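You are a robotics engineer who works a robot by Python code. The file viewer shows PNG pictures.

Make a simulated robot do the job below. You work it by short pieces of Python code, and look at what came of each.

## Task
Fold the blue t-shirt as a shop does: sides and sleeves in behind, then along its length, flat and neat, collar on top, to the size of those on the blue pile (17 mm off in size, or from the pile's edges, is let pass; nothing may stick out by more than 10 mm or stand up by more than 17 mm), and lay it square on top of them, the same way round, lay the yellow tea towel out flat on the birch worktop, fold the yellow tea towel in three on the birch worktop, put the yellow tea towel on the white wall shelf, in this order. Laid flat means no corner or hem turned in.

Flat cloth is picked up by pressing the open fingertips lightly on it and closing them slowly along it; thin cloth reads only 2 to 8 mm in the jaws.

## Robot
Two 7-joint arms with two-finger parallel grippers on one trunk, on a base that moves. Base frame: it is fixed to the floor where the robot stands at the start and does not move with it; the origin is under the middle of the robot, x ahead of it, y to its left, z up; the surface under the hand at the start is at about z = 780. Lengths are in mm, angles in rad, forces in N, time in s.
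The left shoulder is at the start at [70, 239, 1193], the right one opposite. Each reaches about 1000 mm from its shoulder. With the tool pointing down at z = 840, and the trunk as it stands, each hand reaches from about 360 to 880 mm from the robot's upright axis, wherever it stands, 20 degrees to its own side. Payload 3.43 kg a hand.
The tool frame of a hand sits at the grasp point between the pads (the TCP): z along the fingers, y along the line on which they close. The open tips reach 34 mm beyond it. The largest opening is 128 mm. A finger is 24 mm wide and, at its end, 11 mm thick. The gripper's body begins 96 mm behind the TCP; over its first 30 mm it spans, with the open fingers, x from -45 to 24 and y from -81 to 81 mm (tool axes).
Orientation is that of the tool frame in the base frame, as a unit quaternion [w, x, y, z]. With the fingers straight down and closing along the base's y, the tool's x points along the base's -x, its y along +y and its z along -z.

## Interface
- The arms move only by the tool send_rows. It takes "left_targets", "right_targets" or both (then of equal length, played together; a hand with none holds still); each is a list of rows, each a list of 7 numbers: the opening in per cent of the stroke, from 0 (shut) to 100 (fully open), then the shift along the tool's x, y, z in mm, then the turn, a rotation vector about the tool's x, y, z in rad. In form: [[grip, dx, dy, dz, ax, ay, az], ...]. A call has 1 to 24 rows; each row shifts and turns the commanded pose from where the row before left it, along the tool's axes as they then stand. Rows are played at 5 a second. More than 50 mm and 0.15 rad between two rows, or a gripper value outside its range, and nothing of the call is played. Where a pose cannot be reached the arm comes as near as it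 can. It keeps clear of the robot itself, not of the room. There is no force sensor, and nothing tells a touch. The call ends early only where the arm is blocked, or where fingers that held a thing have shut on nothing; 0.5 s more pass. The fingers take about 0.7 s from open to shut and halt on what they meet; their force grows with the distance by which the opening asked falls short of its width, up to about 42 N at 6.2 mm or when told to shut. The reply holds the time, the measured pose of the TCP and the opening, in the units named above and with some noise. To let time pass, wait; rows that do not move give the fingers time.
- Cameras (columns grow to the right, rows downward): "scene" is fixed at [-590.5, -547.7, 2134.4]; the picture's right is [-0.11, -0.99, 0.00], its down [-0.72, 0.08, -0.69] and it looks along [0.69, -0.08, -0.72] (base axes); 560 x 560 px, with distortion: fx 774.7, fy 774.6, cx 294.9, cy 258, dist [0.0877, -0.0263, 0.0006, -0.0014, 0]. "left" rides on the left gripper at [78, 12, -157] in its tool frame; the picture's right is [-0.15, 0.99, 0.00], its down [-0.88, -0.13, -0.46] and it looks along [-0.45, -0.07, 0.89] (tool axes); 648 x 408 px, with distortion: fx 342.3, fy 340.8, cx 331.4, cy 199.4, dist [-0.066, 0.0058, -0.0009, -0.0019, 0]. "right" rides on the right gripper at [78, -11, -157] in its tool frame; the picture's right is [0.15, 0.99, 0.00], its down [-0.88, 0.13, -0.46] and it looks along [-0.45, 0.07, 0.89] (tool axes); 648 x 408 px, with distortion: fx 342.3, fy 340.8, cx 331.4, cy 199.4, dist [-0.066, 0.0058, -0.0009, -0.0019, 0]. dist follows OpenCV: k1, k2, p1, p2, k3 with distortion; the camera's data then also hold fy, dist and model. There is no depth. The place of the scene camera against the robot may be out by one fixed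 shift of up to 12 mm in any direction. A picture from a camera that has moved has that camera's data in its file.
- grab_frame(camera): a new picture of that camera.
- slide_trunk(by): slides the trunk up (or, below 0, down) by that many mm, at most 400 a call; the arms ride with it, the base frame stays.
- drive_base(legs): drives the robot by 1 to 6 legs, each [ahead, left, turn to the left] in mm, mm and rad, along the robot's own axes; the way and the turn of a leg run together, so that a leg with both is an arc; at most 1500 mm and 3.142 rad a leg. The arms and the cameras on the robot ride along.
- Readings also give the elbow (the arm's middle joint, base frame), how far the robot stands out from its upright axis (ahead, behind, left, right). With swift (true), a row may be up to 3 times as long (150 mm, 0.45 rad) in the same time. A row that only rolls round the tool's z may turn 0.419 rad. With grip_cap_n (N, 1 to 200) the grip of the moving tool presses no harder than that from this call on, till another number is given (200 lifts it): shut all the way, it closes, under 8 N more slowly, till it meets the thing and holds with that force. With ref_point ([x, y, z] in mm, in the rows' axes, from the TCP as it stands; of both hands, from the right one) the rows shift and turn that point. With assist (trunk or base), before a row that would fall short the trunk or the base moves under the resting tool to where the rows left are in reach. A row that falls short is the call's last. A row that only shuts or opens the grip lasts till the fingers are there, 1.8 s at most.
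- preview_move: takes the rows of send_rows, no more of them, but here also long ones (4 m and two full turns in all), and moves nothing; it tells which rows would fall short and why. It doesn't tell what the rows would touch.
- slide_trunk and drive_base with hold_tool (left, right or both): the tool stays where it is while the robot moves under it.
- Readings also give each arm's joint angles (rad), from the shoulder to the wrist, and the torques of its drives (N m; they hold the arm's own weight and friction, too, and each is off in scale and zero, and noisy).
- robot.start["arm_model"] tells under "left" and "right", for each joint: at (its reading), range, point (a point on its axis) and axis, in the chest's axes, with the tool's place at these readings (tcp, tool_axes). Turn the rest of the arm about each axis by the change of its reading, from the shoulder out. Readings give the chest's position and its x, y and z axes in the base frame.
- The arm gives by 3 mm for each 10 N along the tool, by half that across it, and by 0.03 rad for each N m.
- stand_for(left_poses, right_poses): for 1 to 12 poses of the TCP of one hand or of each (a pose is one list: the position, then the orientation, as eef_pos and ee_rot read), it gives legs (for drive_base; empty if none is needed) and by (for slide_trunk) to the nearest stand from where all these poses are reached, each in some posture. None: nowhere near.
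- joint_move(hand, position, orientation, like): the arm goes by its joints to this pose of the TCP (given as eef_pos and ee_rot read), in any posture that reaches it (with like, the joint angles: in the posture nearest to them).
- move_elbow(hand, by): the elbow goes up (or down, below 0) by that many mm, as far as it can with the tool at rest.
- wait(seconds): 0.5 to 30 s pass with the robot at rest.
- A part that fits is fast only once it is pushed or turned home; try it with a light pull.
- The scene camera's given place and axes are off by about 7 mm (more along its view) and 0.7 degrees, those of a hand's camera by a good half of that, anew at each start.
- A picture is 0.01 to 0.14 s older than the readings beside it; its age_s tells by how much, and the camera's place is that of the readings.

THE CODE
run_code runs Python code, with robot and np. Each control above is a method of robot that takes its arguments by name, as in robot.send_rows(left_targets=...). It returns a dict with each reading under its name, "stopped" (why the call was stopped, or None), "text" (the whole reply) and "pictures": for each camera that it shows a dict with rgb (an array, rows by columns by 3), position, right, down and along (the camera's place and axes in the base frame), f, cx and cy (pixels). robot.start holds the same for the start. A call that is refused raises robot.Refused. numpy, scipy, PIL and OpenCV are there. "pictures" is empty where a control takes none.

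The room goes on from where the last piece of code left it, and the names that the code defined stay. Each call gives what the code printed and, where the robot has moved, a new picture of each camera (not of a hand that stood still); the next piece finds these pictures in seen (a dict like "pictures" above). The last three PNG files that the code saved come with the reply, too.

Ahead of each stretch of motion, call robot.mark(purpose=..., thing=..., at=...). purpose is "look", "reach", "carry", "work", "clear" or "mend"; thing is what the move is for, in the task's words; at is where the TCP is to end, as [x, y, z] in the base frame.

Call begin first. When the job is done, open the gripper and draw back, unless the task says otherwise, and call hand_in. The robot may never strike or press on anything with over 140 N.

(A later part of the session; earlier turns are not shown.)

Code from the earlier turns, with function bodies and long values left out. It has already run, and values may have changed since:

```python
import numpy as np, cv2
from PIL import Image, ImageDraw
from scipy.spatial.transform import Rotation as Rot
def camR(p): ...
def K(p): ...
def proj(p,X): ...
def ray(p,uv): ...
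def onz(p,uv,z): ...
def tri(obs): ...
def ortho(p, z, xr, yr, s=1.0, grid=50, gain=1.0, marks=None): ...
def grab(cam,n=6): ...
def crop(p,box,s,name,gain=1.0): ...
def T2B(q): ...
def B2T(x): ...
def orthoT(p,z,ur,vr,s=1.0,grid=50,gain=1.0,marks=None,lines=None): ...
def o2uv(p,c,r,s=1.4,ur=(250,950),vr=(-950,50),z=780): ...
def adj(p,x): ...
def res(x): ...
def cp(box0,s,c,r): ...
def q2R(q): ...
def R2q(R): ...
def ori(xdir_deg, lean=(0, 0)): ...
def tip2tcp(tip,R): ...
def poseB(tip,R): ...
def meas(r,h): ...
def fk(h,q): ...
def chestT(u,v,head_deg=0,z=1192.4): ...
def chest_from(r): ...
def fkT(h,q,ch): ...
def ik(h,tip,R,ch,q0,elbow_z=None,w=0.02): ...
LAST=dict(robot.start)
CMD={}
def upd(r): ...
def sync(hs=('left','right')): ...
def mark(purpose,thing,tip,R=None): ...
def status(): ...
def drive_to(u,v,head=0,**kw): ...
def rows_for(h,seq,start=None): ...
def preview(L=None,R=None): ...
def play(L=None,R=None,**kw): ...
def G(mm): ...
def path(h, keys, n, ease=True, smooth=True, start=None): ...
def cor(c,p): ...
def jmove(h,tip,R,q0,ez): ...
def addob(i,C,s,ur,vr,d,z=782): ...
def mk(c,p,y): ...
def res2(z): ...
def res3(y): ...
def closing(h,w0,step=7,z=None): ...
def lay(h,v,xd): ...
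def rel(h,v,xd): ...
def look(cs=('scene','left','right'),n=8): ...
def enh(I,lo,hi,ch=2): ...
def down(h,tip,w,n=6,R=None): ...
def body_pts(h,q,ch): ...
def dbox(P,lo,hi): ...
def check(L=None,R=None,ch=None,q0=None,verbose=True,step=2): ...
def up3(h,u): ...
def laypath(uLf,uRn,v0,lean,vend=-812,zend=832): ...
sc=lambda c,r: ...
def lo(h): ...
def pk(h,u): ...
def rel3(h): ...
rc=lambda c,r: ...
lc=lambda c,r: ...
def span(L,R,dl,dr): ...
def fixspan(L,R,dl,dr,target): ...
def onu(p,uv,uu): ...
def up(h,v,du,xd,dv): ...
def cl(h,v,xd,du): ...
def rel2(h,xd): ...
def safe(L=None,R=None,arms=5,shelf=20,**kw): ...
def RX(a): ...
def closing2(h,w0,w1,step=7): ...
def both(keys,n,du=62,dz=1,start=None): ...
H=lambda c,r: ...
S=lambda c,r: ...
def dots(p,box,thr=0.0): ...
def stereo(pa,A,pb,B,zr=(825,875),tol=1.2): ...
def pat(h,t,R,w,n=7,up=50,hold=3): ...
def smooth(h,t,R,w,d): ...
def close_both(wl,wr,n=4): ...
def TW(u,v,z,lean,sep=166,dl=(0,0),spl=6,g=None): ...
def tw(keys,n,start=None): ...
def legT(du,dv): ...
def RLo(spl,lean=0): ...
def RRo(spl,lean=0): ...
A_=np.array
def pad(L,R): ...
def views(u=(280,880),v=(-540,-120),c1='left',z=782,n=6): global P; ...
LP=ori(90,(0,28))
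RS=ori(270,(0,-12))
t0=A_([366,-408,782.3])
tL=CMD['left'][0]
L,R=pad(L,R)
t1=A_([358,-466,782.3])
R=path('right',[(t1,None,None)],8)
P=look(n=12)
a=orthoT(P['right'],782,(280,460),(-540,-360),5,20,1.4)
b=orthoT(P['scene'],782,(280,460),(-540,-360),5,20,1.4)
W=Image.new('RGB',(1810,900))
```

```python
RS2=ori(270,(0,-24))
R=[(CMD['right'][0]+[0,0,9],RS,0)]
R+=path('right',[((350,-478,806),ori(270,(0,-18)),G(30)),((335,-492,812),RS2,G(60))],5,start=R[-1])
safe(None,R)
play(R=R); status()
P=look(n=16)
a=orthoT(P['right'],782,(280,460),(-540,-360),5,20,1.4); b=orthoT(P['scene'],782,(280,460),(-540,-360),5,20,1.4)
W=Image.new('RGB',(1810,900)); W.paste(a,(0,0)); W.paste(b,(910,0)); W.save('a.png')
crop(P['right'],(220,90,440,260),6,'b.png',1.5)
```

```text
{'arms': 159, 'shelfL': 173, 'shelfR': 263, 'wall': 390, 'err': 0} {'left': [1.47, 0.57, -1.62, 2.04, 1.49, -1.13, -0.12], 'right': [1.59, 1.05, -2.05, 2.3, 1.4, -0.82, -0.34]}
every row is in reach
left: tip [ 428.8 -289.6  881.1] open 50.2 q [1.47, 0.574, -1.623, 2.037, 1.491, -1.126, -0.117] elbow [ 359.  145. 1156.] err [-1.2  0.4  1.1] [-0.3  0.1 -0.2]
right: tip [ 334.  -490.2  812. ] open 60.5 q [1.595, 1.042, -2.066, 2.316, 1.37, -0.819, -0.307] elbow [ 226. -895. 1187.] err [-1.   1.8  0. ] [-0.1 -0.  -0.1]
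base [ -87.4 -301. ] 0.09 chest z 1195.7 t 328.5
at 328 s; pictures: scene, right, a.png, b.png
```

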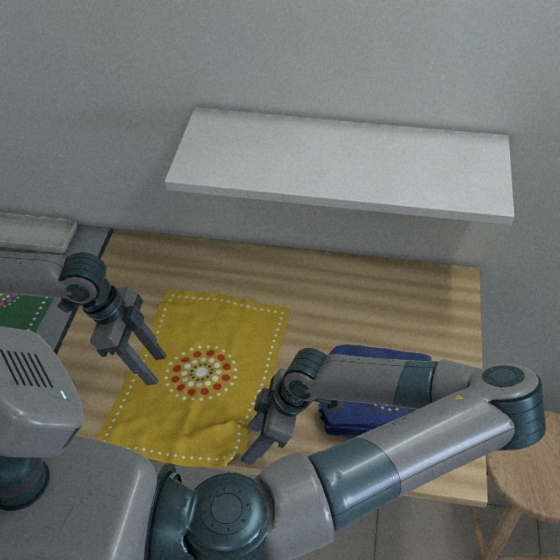

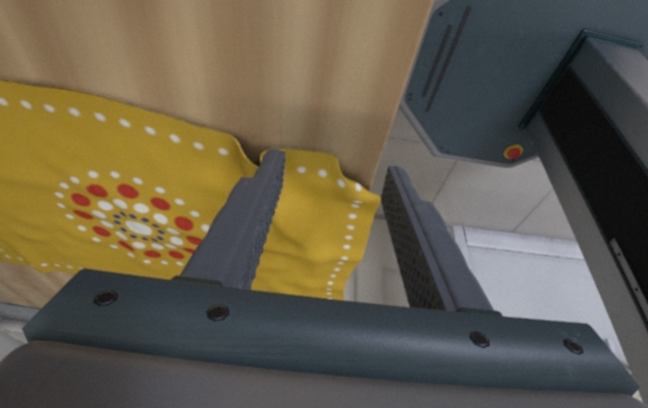

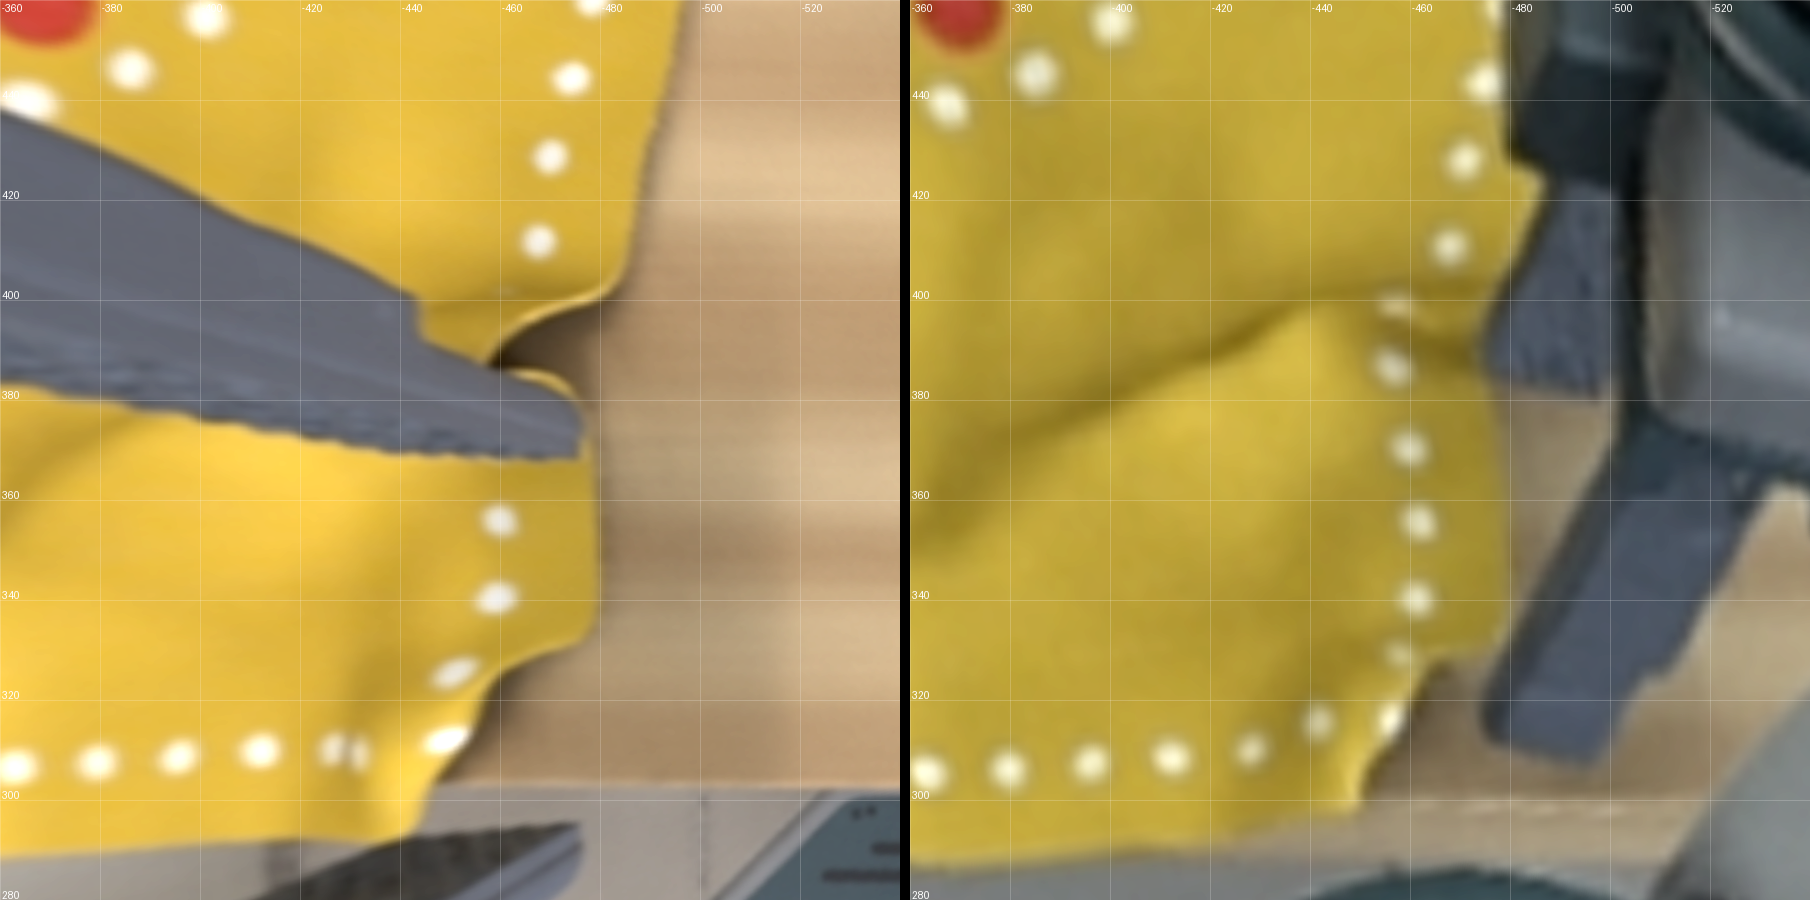

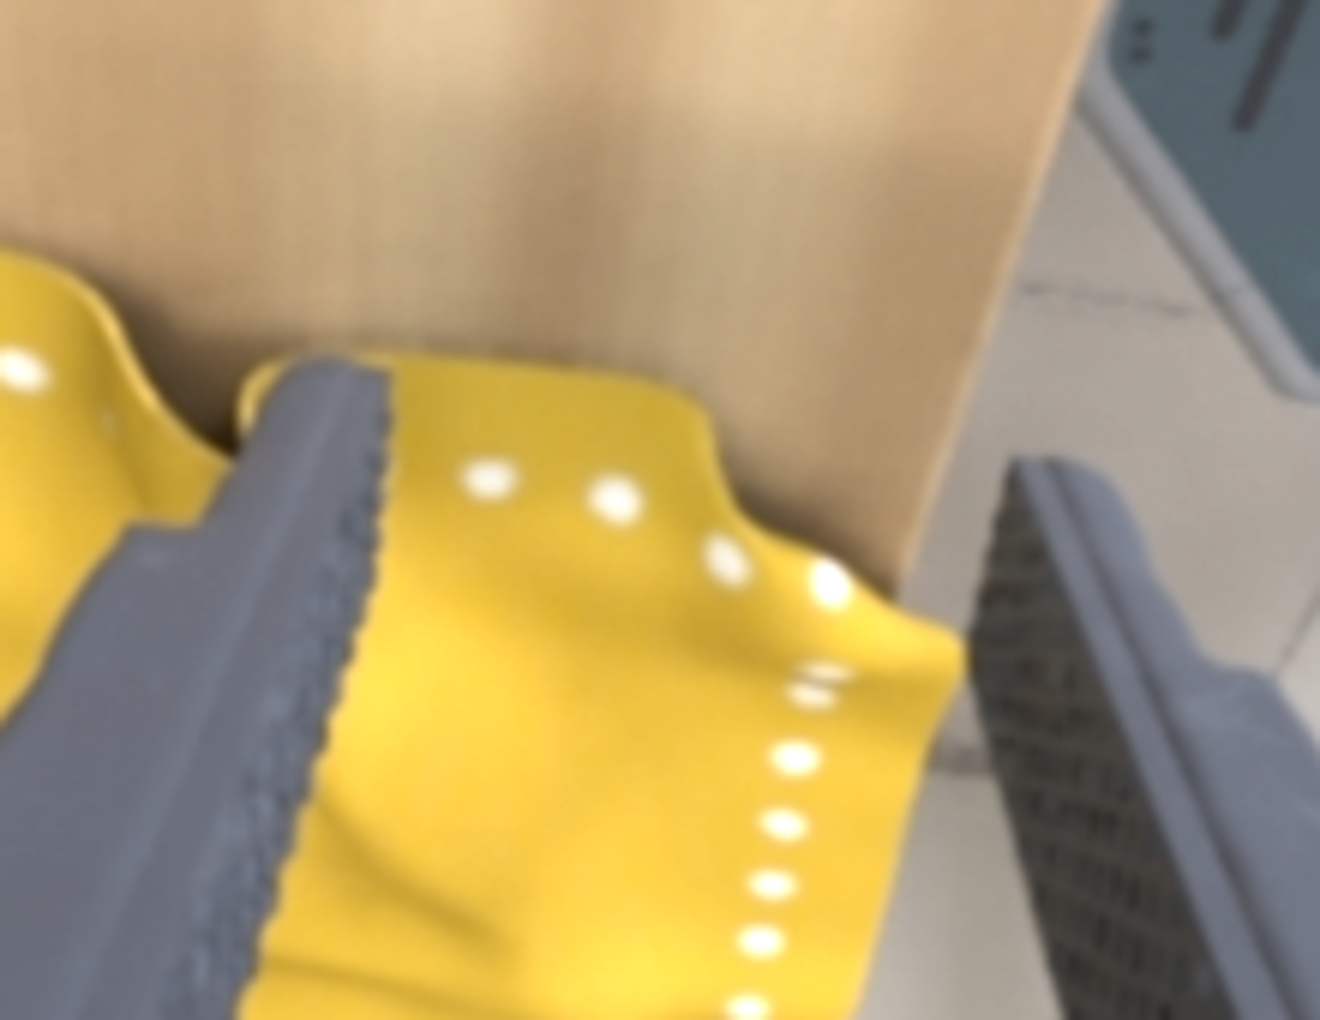

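```python
def RZ(a): return Rot.from_euler('z',a,degrees=True).as_matrix()
q0={h:np.array(LAST[h+'_joint angles']) for h in('left','right')}
for bu in (-87.4,-200,-280):
  for hd in (10,25,40):
    Rh=RZ(hd)@ori(270,(-88,0))
    d=A_([bu+87.4,0,0])
    R=path('right',[((270,-470,850),RZ(hd/2)@ori(270,(-45,-12)),None),((235,-410,790),Rh,None),((291,-382,781),Rh,None),((291,-455,781),Rh,None)],24,start=(CMD['right'][0]+d,CMD['right'][1],50))
    print(bu,hd,end=' '); q=check(None,R,ch=chestT(bu,-301),q0=q0,step=2)
    p,Rq,Pj=fkT('right',q['right'],chestT(bu,-301)); print('   elbow',Pj[3].round(),'wrist',Pj[5].round())
    if bu>-100: print('   ',preview(None,R)[:400])
```

```text
-87.4 10 {'arms': 179, 'shelfL': 178, 'shelfR': 289, 'wall': 395, 'err': 72} {'left': [1.47, 0.57, -1.62, 2.04, 1.49, -1.13, -0.12], 'right': [0.66, 0.66, -2.29, 2.22, -1.3, -1.9, 0.26]}
   elbow [ 180. -781.  901.] wrist [  25. -502.  790.]
    right hand would fall short: row 4, 5, 6, 7, 8, 9, 10, 11, 12, 13, 14, 15, 16, 17, 18, 19 (row 4: joint 4 at its end (1 is at the shoulder); short by 13.0 mm and 0.087 rad; another posture of the arm reaches the last pose; with assist the robot looks for a place from which the rows are in reach)
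-87.4 25 {'arms': 180, 'shelfL': 178, 'shelfR': 289, 'wall': 395, 'err': 61} {'left': [1.47, 0.57, -1.62, 2.04, 1.49, -1.13, -0.12], 'right': [0.88, 0.71, -2.55, 2.21, -1.36, -1.75, 0.44]}
   elbow [ 220. -806.  958.] wrist [  47. -569.  790.]
    right hand would fall short: row 4, 5, 6, 7, 8, 9, 10, 11, 12, 13, 14, 15, 16, 17, 18, 19 (row 4: joint 4 at its end (1 is at the shoulder); short by 14.0 mm and 0.087 rad; another posture of the arm reaches the last pose; with assist the robot looks for a place from which the rows are in reach)
-87.4 40 {'arms': 180, 'shelfL': 178, 'shelfR': 289, 'wall': 395, 'err': 51} {'left': [1.47, 0.57, -1.62, 2.04, 1.49, -1.13, -0.12], 'right': [0.96, 0.89, -2.54, 2.16, -1.54, -1.37, 0.62]}
   elbow [ 199. -859. 1010.] wrist [  84. -628.  790.]
    right hand would fall short: row 4, 5, 6, 7, 8, 9, 10, 11, 12, 13, 14, 15, 16, 17, 18, 19 (row 4: joint 4 at its end (1 is at the shoulder); short by 11.0 mm and 0.087 rad; another posture of the arm reaches the last pose; with assist the robot looks for a place from which the rows are in reach)
-200 10 {'arms': 125, 'shelfL': 281, 'shelfR': 382, 'wall': 508, 'err': 38} {'left': [1.47, 0.57, -1.62, 2.04, 1.49, -1.13, -0.12], 'right': [0.97, 0.59, -2.38, 2.13, -1.0, -1.86, 0.49]}
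   elbow [ 156. -760.  966.] wrist [  25. -502.  790.]
-200 25 {'arms': 127, 'shelfL': 281, 'shelfR': 383, 'wall': 508, 'err': 24} {'left': [1.47, 0.57, -1.62, 2.04, 1.49, -1.13, -0.12], 'right': [1.11, 0.67, -2.56, 2.11, -1.14, -1.63, 0.65]}
   elbow [ 167. -790. 1016.] wrist [  47. -569.  790.]
-200 40 {'arms': 128, 'shelfL': 281, 'shelfR': 382, 'wall': 508, 'err': 11} {'left': [1.47, 0.57, -1.62, 2.04, 1.49, -1.13, -0.12], 'right': [1.16, 0.82, -2.53, 2.03, -1.4, -1.27, 0.82]}
   elbow [ 137. -840. 1049.] wrist [  84. -628.  790.]
-280 10 {'arms': 101, 'shelfL': 357, 'shelfR': 422, 'wall': 588, 'err': 0} {'left': [1.47, 0.57, -1.62, 2.04, 1.49, -1.13, -0.12], 'right': [0.89, 0.69, -2.06, 2.02, -0.96, -1.52, 0.46]}
   elbow [  47. -791.  964.] wrist [  25. -502.  790.]
-280 25 {'arms': 127, 'shelfL': 357, 'shelfR': 419, 'wall': 588, 'err': 0} {'left': [1.47, 0.57, -1.62, 2.04, 1.49, -1.13, -0.12], 'right': [0.81, 0.86, -1.9, 1.98, -1.18, -1.09, 0.57]}
   elbow [  -1. -845.  980.] wrist [  47. -569.  790.]
-280 40 {'arms': 135, 'shelfL': 357, 'shelfR': 415, 'wall': 588, 'err': 0} {'left': [1.47, 0.57, -1.62, 2.04, 1.49, -1.13, -0.12], 'right': [0.72, 0.97, -1.69, 1.88, -1.56, -0.7, 0.9]}
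   elbow [ -37. -873.  989.] wrist [  84. -628.  790.]
at 328 s; pictures: scene
```

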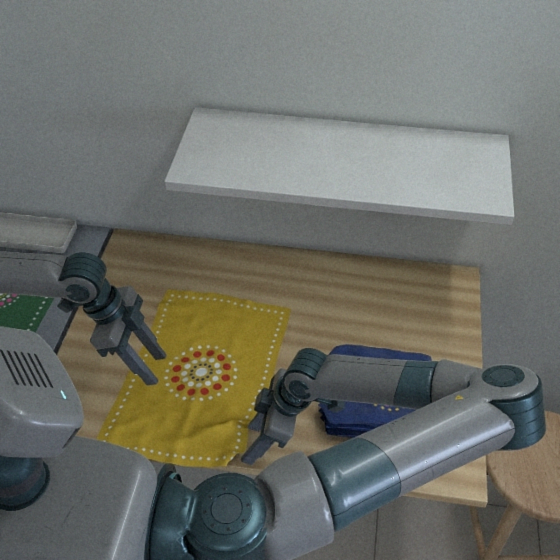

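```python
Rh=RZ(15)@ori(270,(-88,0))
mark('mend','yellow tea towel',(291,-385,781),Rh)
drive_to(-295,-310); status()
LP=ori(90,(0,15)); t0=A_([356,-412,782.8])
L=path('left',[((320,-380,850),ori(90,(0,17)),G(15)),(t0+[-2,2,26],LP,0)],9)+[(t0+[0,0,12],LP,0),(t0+[0,0,4],LP,0),(t0,LP,0)]
L+=path('left',[(t0+[-34,0,0],None,None)],6,start=L[-1])
R=path('right',[((165,-490,812),RZ(8)@ori(270,(-40,-14)),G(60)),((215,-425,783),Rh,G(56))],18)
safe(L,R)
play(L,R); status()
P=look(n=12)
a=orthoT(P['left'],782,(220,400),(-520,-340),5,20,1.8); b=orthoT(P['scene'],782,(220,400),(-520,-340),5,20,1.4)
W=Image.new('RGB',(1810,900)); W.paste(a,(0,0)); W.paste(b,(910,0)); W.save('a.png')
crop(P['right'],(0,0,648,408),2,'b.png',1.5)
```

```text
left: tip [ 217.  -298.2  880.3] open 50.2 q [1.471, 0.574, -1.625, 2.039, 1.487, -1.126, -0.113] elbow [ 147.  136. 1157.] err [0. 0. 0.] [0. 0. 0.]
right: tip [ 121.7 -499.5  811.7] open 60.5 q [1.597, 1.04, -2.066, 2.316, 1.372, -0.819, -0.309] elbow [  12. -904. 1187.] err [0. 0. 0.] [0. 0. 0.]
base [-299.  -307.1] -0.2 chest z 1195.7 t 330.8
{'arms': 93, 'shelfL': 264, 'shelfR': 480, 'wall': 460, 'err': 11} {'left': [1.38, 0.15, -1.69, 1.39, 1.49, -1.14, -0.33], 'right': [1.09, 0.46, -2.51, 2.09, -0.9, -1.88, 0.59]}
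right hand would fall short: row 7, 8, 9, 10, 11 (row 7: joint 4 at its end (1 is at the shoulder); short by 2.0 mm and 0.07 rad; another posture of the arm reaches the last pose; with assist the robot looks for a place from which the rows are in reach)
Traceback (most recent call last):
  File "code118", line 8, in <module>
    safe(L,R)
    ~~~~^^^^^
AssertionError: reach
at 331 s; pictures: scene, right, left
```

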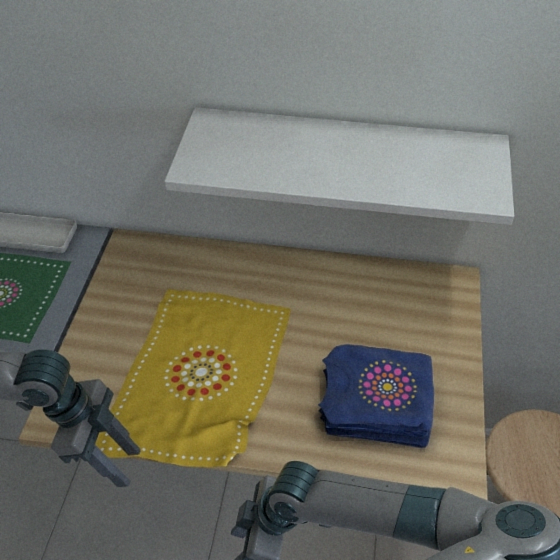

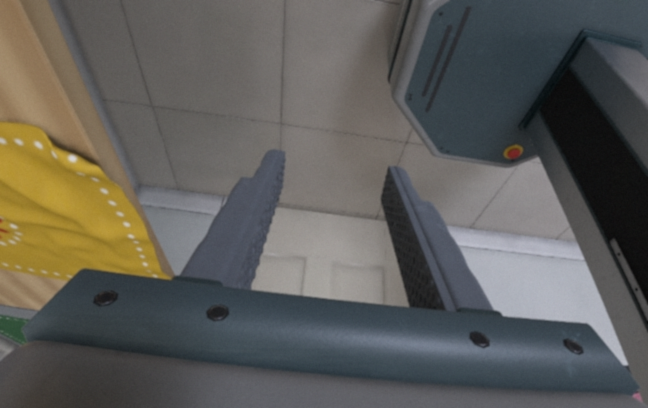

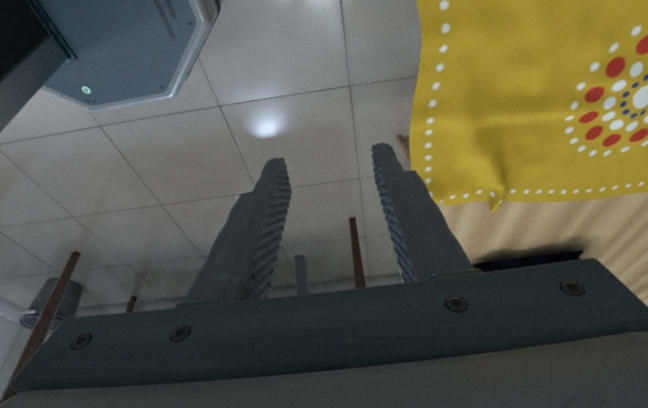

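```python
for hd,mid in [(15,(235,-500,805)),(20,(245,-500,800)),(25,(245,-500,800))]:
    Rh=RZ(hd)@ori(270,(-88,0))
    R=path('right',[((190,-500,808),RZ(hd*.2)@ori(270,(-18,-20)),G(60)),(mid,RZ(hd*.6)@ori(270,(-50,-10)),G(58)),((242,-420,783),Rh,G(56))],18)
    check(L,R); print(hd,preview(L,R)[:200])
P=look(n=16)
orthoT(P['scene'],782,(250,800),(-880,-120),2,50,1.4).save('a.png')
crop(P['right'],(0,100,200,290),6,'b.png',1.5)
```

```text
{'arms': 65, 'shelfL': 264, 'shelfR': 460, 'wall': 460, 'err': 0} {'left': [1.38, 0.15, -1.69, 1.39, 1.49, -1.14, -0.33], 'right': [0.75, 0.69, -1.93, 2.05, -1.06, -1.43, 0.34]}
15 every row is in reach
{'arms': 65, 'shelfL': 264, 'shelfR': 460, 'wall': 460, 'err': 0} {'left': [1.38, 0.15, -1.69, 1.39, 1.49, -1.14, -0.33], 'right': [0.73, 0.75, -1.88, 2.05, -1.11, -1.28, 0.37]}
20 every row is in reach
{'arms': 65, 'shelfL': 264, 'shelfR': 459, 'wall': 460, 'err': 0} {'left': [1.38, 0.15, -1.69, 1.39, 1.49, -1.14, -0.33], 'right': [0.7, 0.8, -1.83, 2.04, -1.17, -1.13, 0.42]}
25 every row is in reach
at 331 s; pictures: scene, a.png, b.png
```

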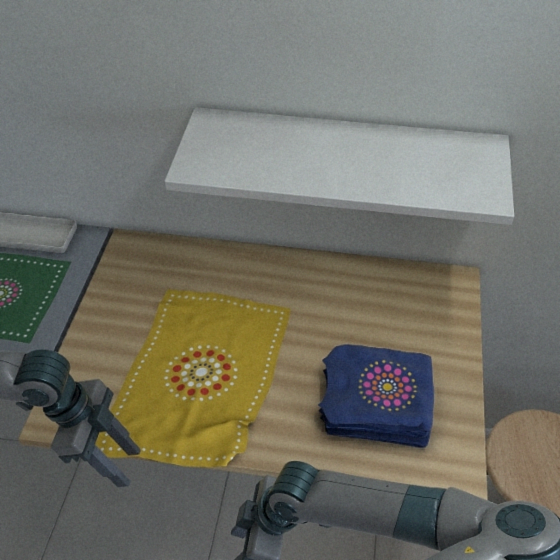

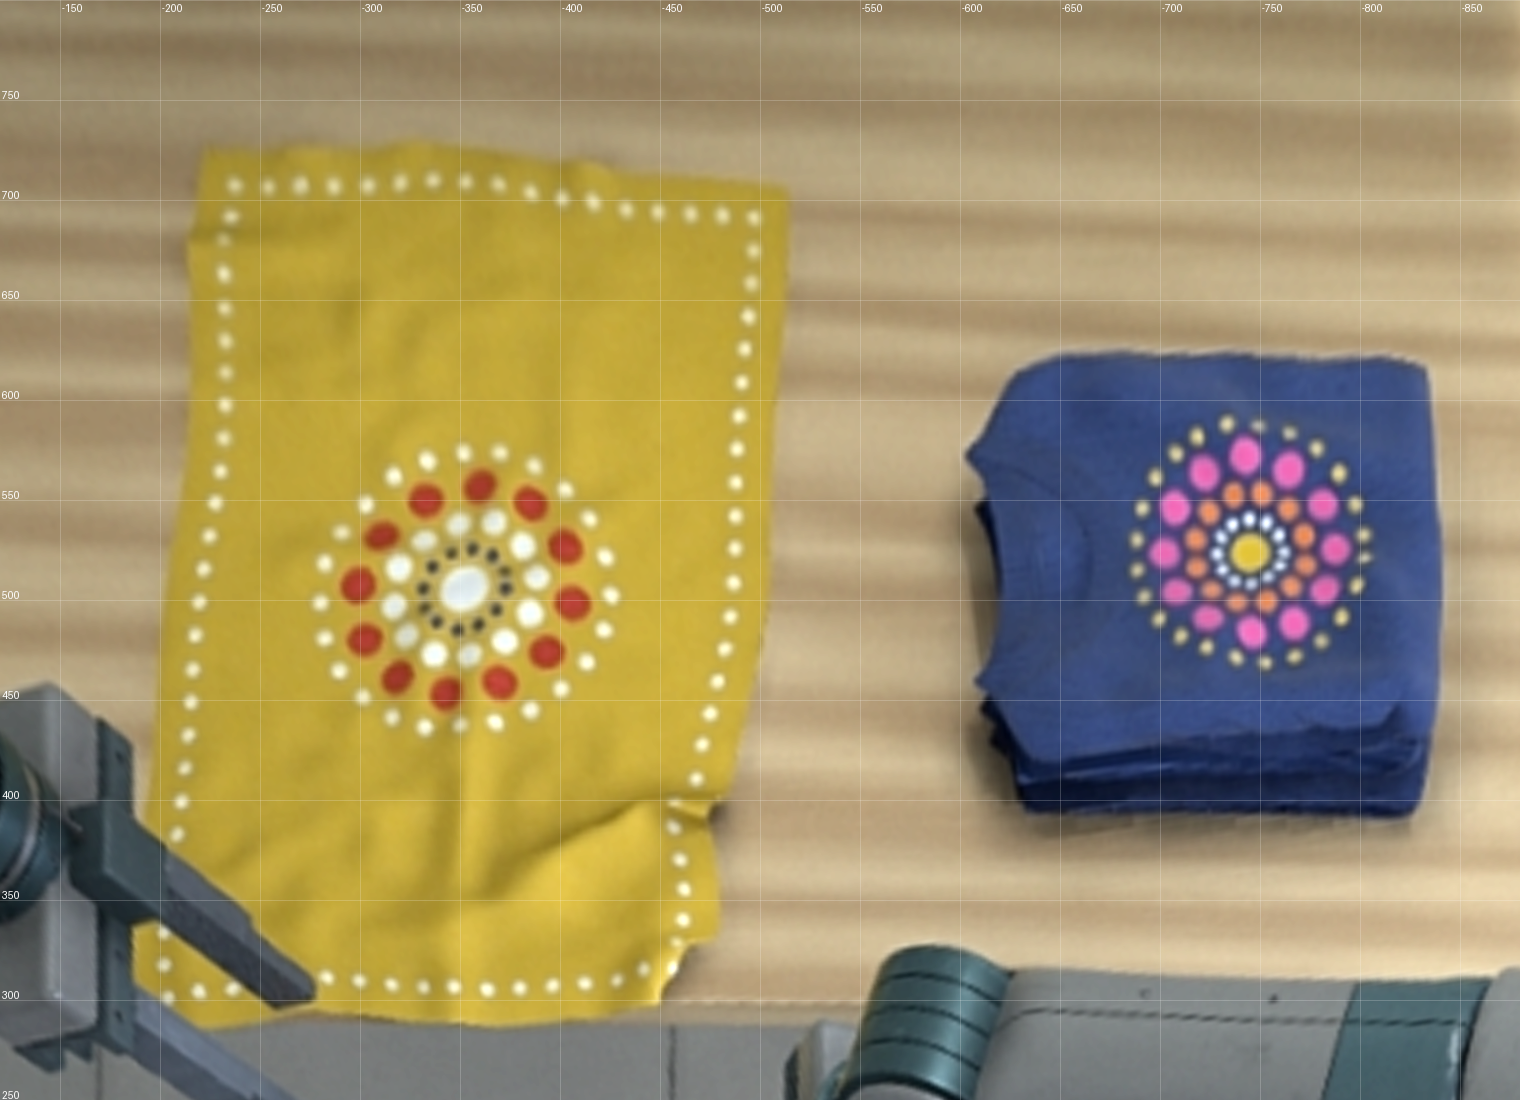

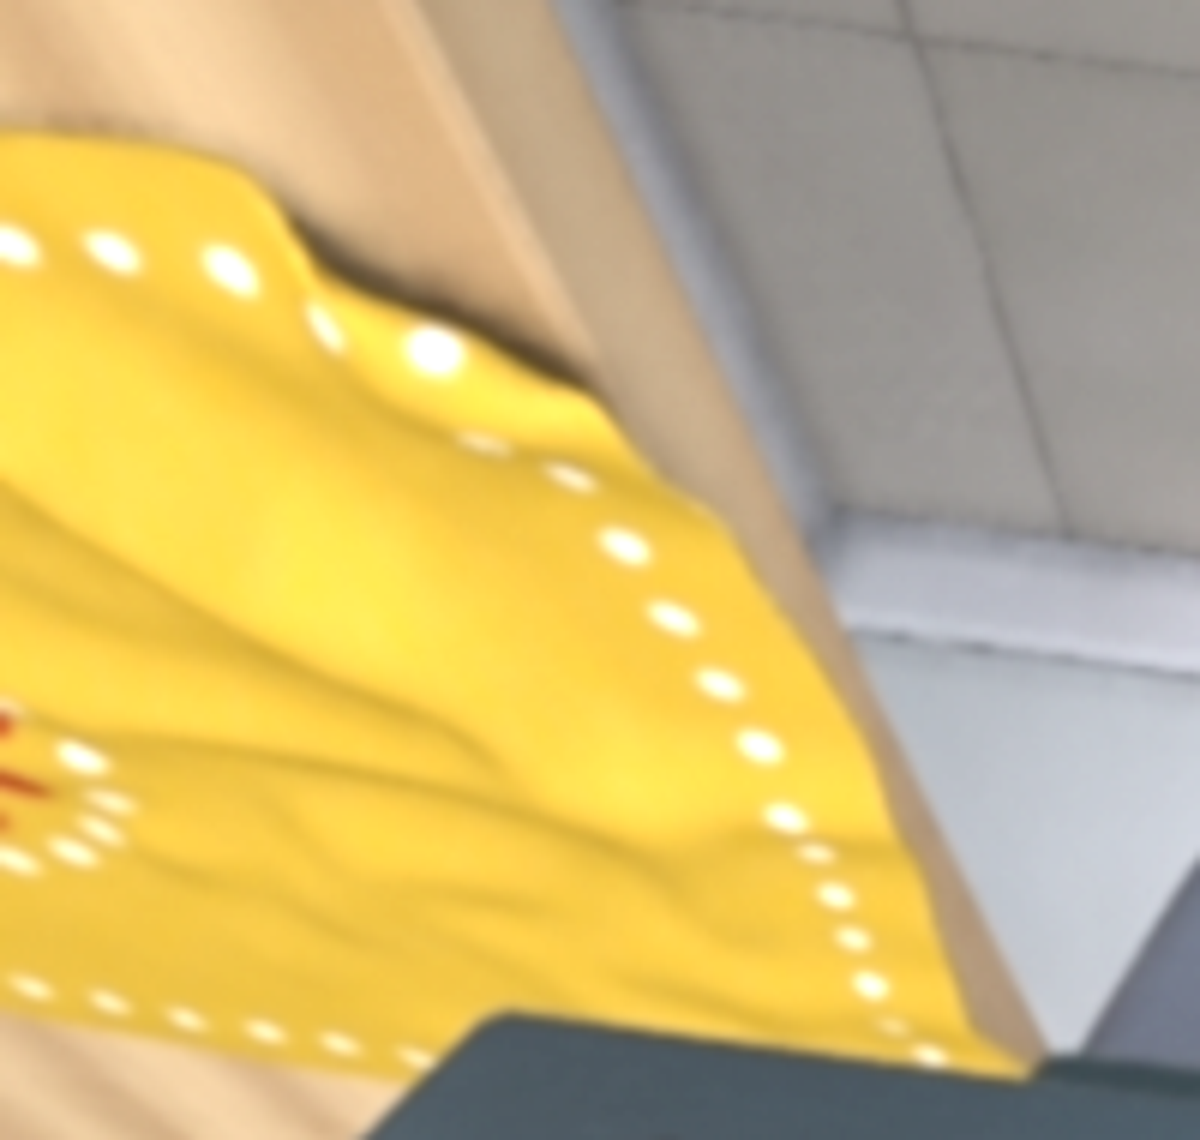

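```python
hd=15; Rh=RZ(hd)@ori(270,(-88,0))
R=path('right',[((190,-500,808),RZ(hd*.2)@ori(270,(-18,-20)),G(60)),((235,-500,805),RZ(hd*.6)@ori(270,(-50,-10)),G(58)),((240,-415,780),Rh,G(56))],18)
L=path('left',[((320,-380,850),ori(90,(0,17)),G(15)),(t0+[-2,2,26],LP,0)],9)+[(t0+[0,0,12],LP,0),(t0+[0,0,4],LP,0),(t0,LP,0)]
L+=path('left',[(t0+[-36,0,0],None,None)],6,start=L[-1])
safe(L,R)
play(L,R); status()
P=look(n=12)
a=orthoT(P['left'],782,(220,400),(-520,-340),5,20,1.8); b=orthoT(P['scene'],782,(220,400),(-520,-340),5,20,1.4)
W=Image.new('RGB',(1810,900)); W.paste(a,(0,0)); W.paste(b,(910,0)); W.save('a.png')
crop(P['right'],(180,20,500,260),4,'b.png',1.5)
```

```text
{'arms': 65, 'shelfL': 264, 'shelfR': 460, 'wall': 460, 'err': 0} {'left': [1.38, 0.15, -1.7, 1.4, 1.49, -1.14, -0.32], 'right': [0.75, 0.68, -1.94, 2.05, -1.06, -1.43, 0.34]}
every row is in reach
left: tip [ 320.6 -412.   784.3] open 0.0 q [1.384, 0.162, -1.696, 1.421, 1.48, -1.136, -0.302] elbow [ 192.  -33. 1113.] err [ 0.6 -0.   1.5] [-0.  -0.3  0.2]
right: tip [ 240.2 -415.   781.2] open 57.4 q [0.761, 0.668, -1.957, 2.054, -1.059, -1.456, 0.339] elbow [   6. -790.  931.] err [ 0.2 -0.   1.2] [ 0.  -0.2 -0.1]
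base [-299.  -307.1] -0.2 chest z 1195.9 t 334.9
at 335 s; pictures: scene, right, left, a.png, b.png
```

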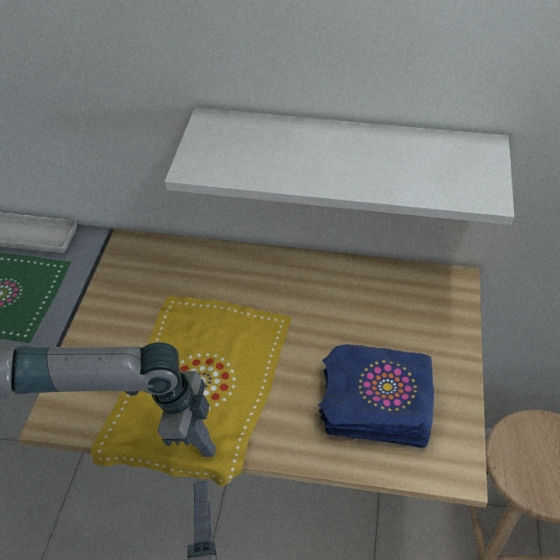

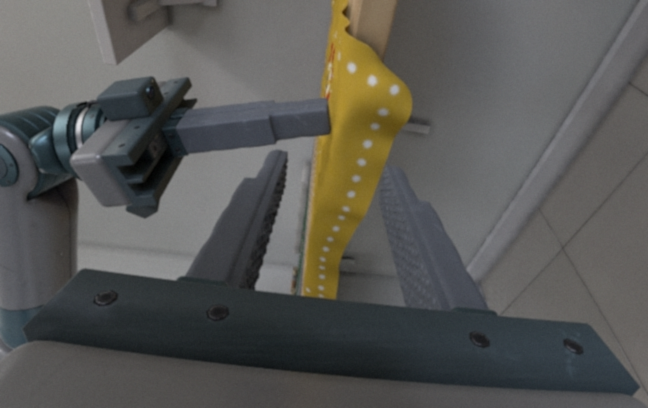

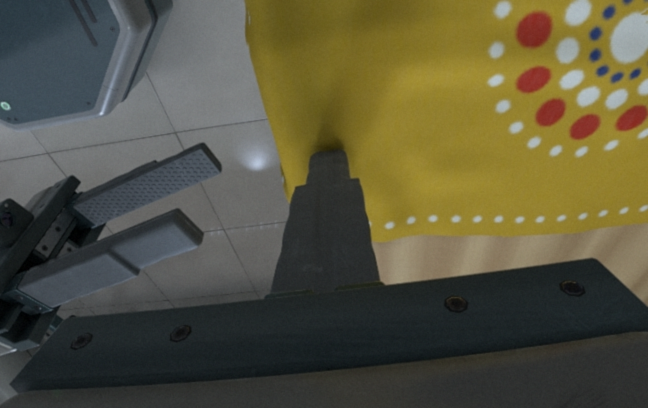

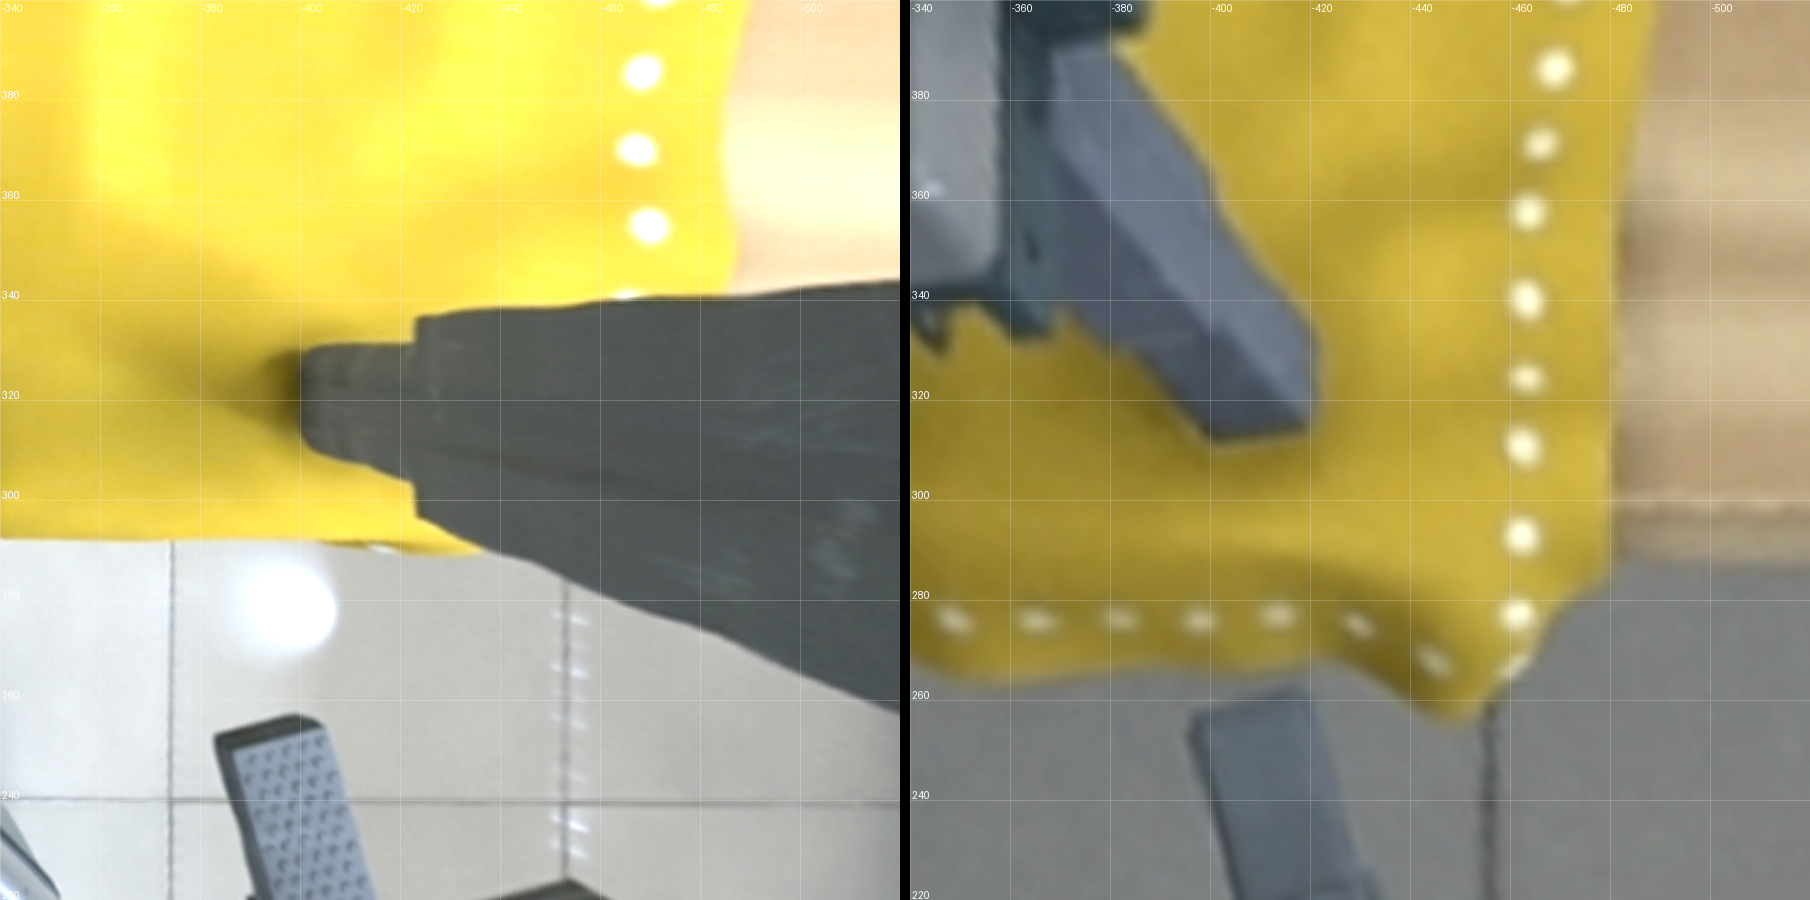

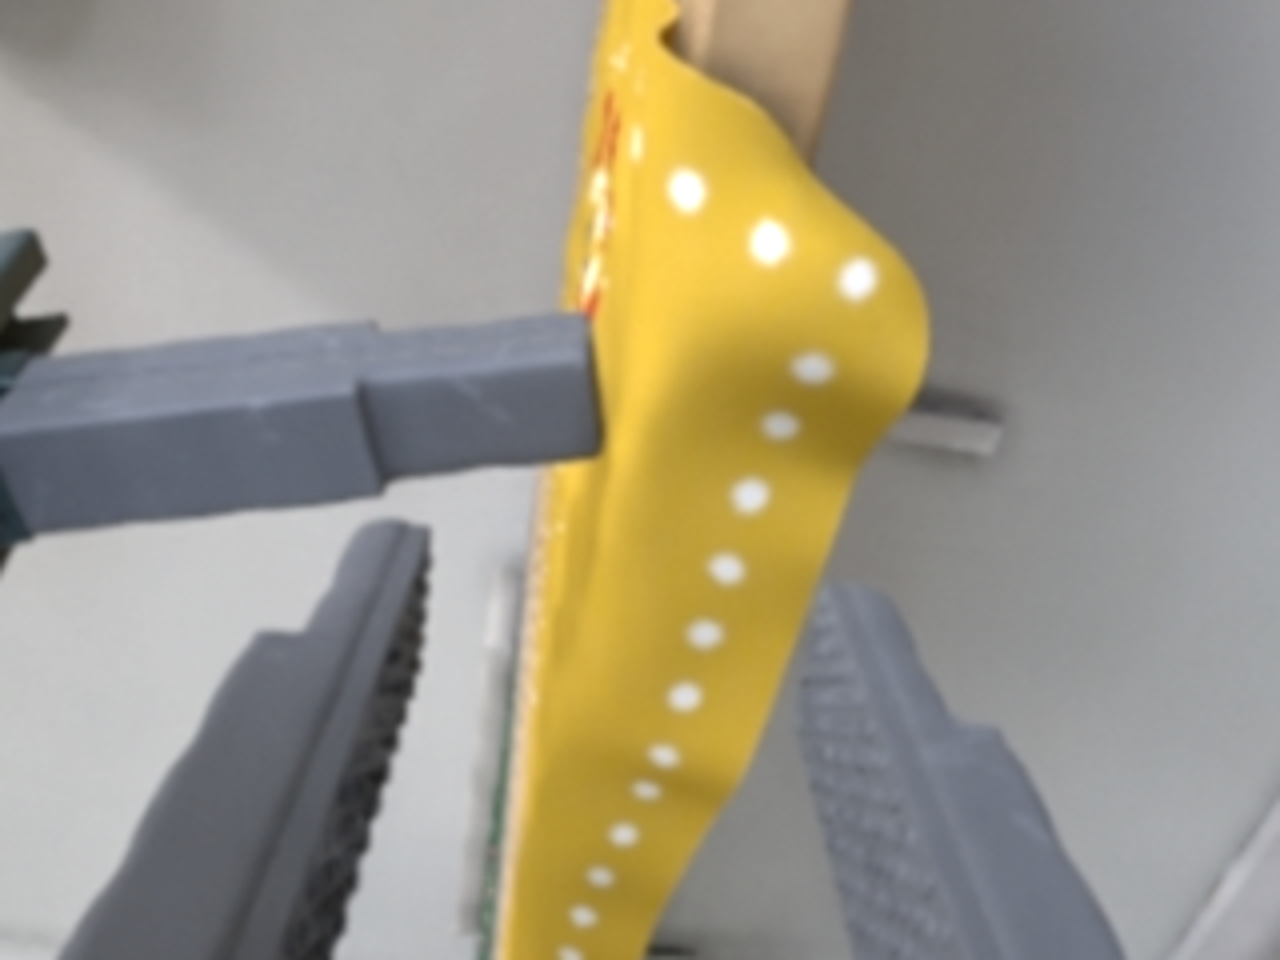

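```python
s=P['scene']; r_=P['right']
def So(c,r,box=(220,400,-520,-340),z=782,x0=910,sc=5): 
    X=T2B([box[1]-r/sc,box[3]-(c-x0)/sc,z]); return proj(s,X)
Rc=lambda c,r:(180+c/4,20+r/4)
pairs=[('17',(1515,668),(858,278)),('16',(1434,662),(813,368)),('15',(1358,626),(780,426)),('14',(1278,616),(750,496)),('13',(1199,620),(727,569)),('12',(1120,619),(705,634)),('11',(1038,621),(685,697)),('r2',(1517,614),(770,242)),('r3',(1521,537),(686,190))]
for nm,a,b in pairs:
    X,e=tri([(s,So(*a)),(r_,Rc(*b))]); print(nm,B2T(X).round(1),e)
for nm,b in [('face top',(712,10)),('face bottom',(848,10)),('face bottom2',(817,160))]:
    o=B2T(r_['position']); d=B2T(ray(r_,Rc(*b))[0]); print(nm,[(o+d*(u-o[0])/d[0]).round(1).tolist() for u in (297,300)])
for nm,b in [('hem edge',(855,470)),('hem edge',(822,580)),('hem edge',(780,700))]:
    o=B2T(r_['position']); d=B2T(ray(r_,Rc(*b))[0]); print(nm,[(o+d*(u-o[0])/d[0]).round(1).tolist() for u in (280,290)])
```

```text
17 [ 282.3 -456.3  751.7] [0.3, 0.3]
16 [ 281.7 -440.3  755.1] [0.3, 0.3]
15 [ 288.4 -425.1  756.5] [0.3, 0.3]
14 [ 289.5 -409.3  758.4] [0.4, 0.4]
13 [ 288.2 -393.4  759.5] [0.5, 0.5]
12 [ 287.8 -377.6  760.6] [0.5, 0.5]
11 [ 287.  -361.2  761.6] [0.6, 0.6]
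r2 [ 285.6 -458.9  766.2] [0.1, 0.1]
r3 [ 293.8 -462.   779.9] [0.2, 0.2]
face top [[297.0, -488.7, 780.7], [300.0, -488.0, 780.4]]
face bottom [[297.0, -491.9, 760.5], [300.0, -491.2, 760.0]]
face bottom2 [[297.0, -469.1, 759.7], [300.0, -468.1, 759.2]]
hem edge [[280.0, -423.6, 743.7], [290.0, -417.9, 740.8]]
hem edge [[280.0, -399.9, 743.5], [290.0, -392.9, 740.6]]
hem edge [[280.0, -370.0, 744.4], [290.0, -361.6, 741.5]]
at 335 s; pictures: none, as the robot has not moved
```

```python
L=path('left',[(CMD['left'][0]+[15,0,0],None,None)],4)
R=[(A_([242,-410,775.]),Rh,G(64)),(A_([246,-404,771.]),Rh,G(70)),(A_([250,-400,770.]),Rh,G(70)),(A_([256,-398,770.]),Rh,G(70))]
R+=path('right',[((292,-392,770),None,None)],4,start=R[-1])
L,R=pad(L,R)
safe(L,R,arms=0)
play(L,R); status()
P=look(n=12)
b=orthoT(P['scene'],778,(220,400),(-520,-340),5,20,1.4); b.save('a.png')
crop(P['right'],(180,20,500,260),4,'b.png',1.5)
```

```text
{'arms': 33, 'shelfL': 289, 'shelfR': 520, 'wall': 481, 'err': 0} {'left': [1.38, 0.14, -1.69, 1.33, 1.51, -1.14, -0.38], 'right': [0.81, 0.6, -1.92, 1.92, -0.98, -1.38, 0.39]}
every row is in reach
left: tip [ 334.5 -412.2  784.3] open 0.0 q [1.382, 0.147, -1.686, 1.36, 1.503, -1.145, -0.356] elbow [ 192.  -39. 1112.] err [-0.5 -0.2  1.5] [ 0.  -0.   0.1]
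right: tip [ 291.8 -391.9  771. ] open 70.4 q [0.803, 0.599, -1.909, 1.929, -0.983, -1.382, 0.379] elbow [  30. -764.  930.] err [-0.2  0.1  1. ] [ 0.1 -0.  -0.1]
base [-299.  -307.1] -0.2 chest z 1195.7 t 337.2
at 337 s; pictures: scene, right, left, a.png, b.png
```

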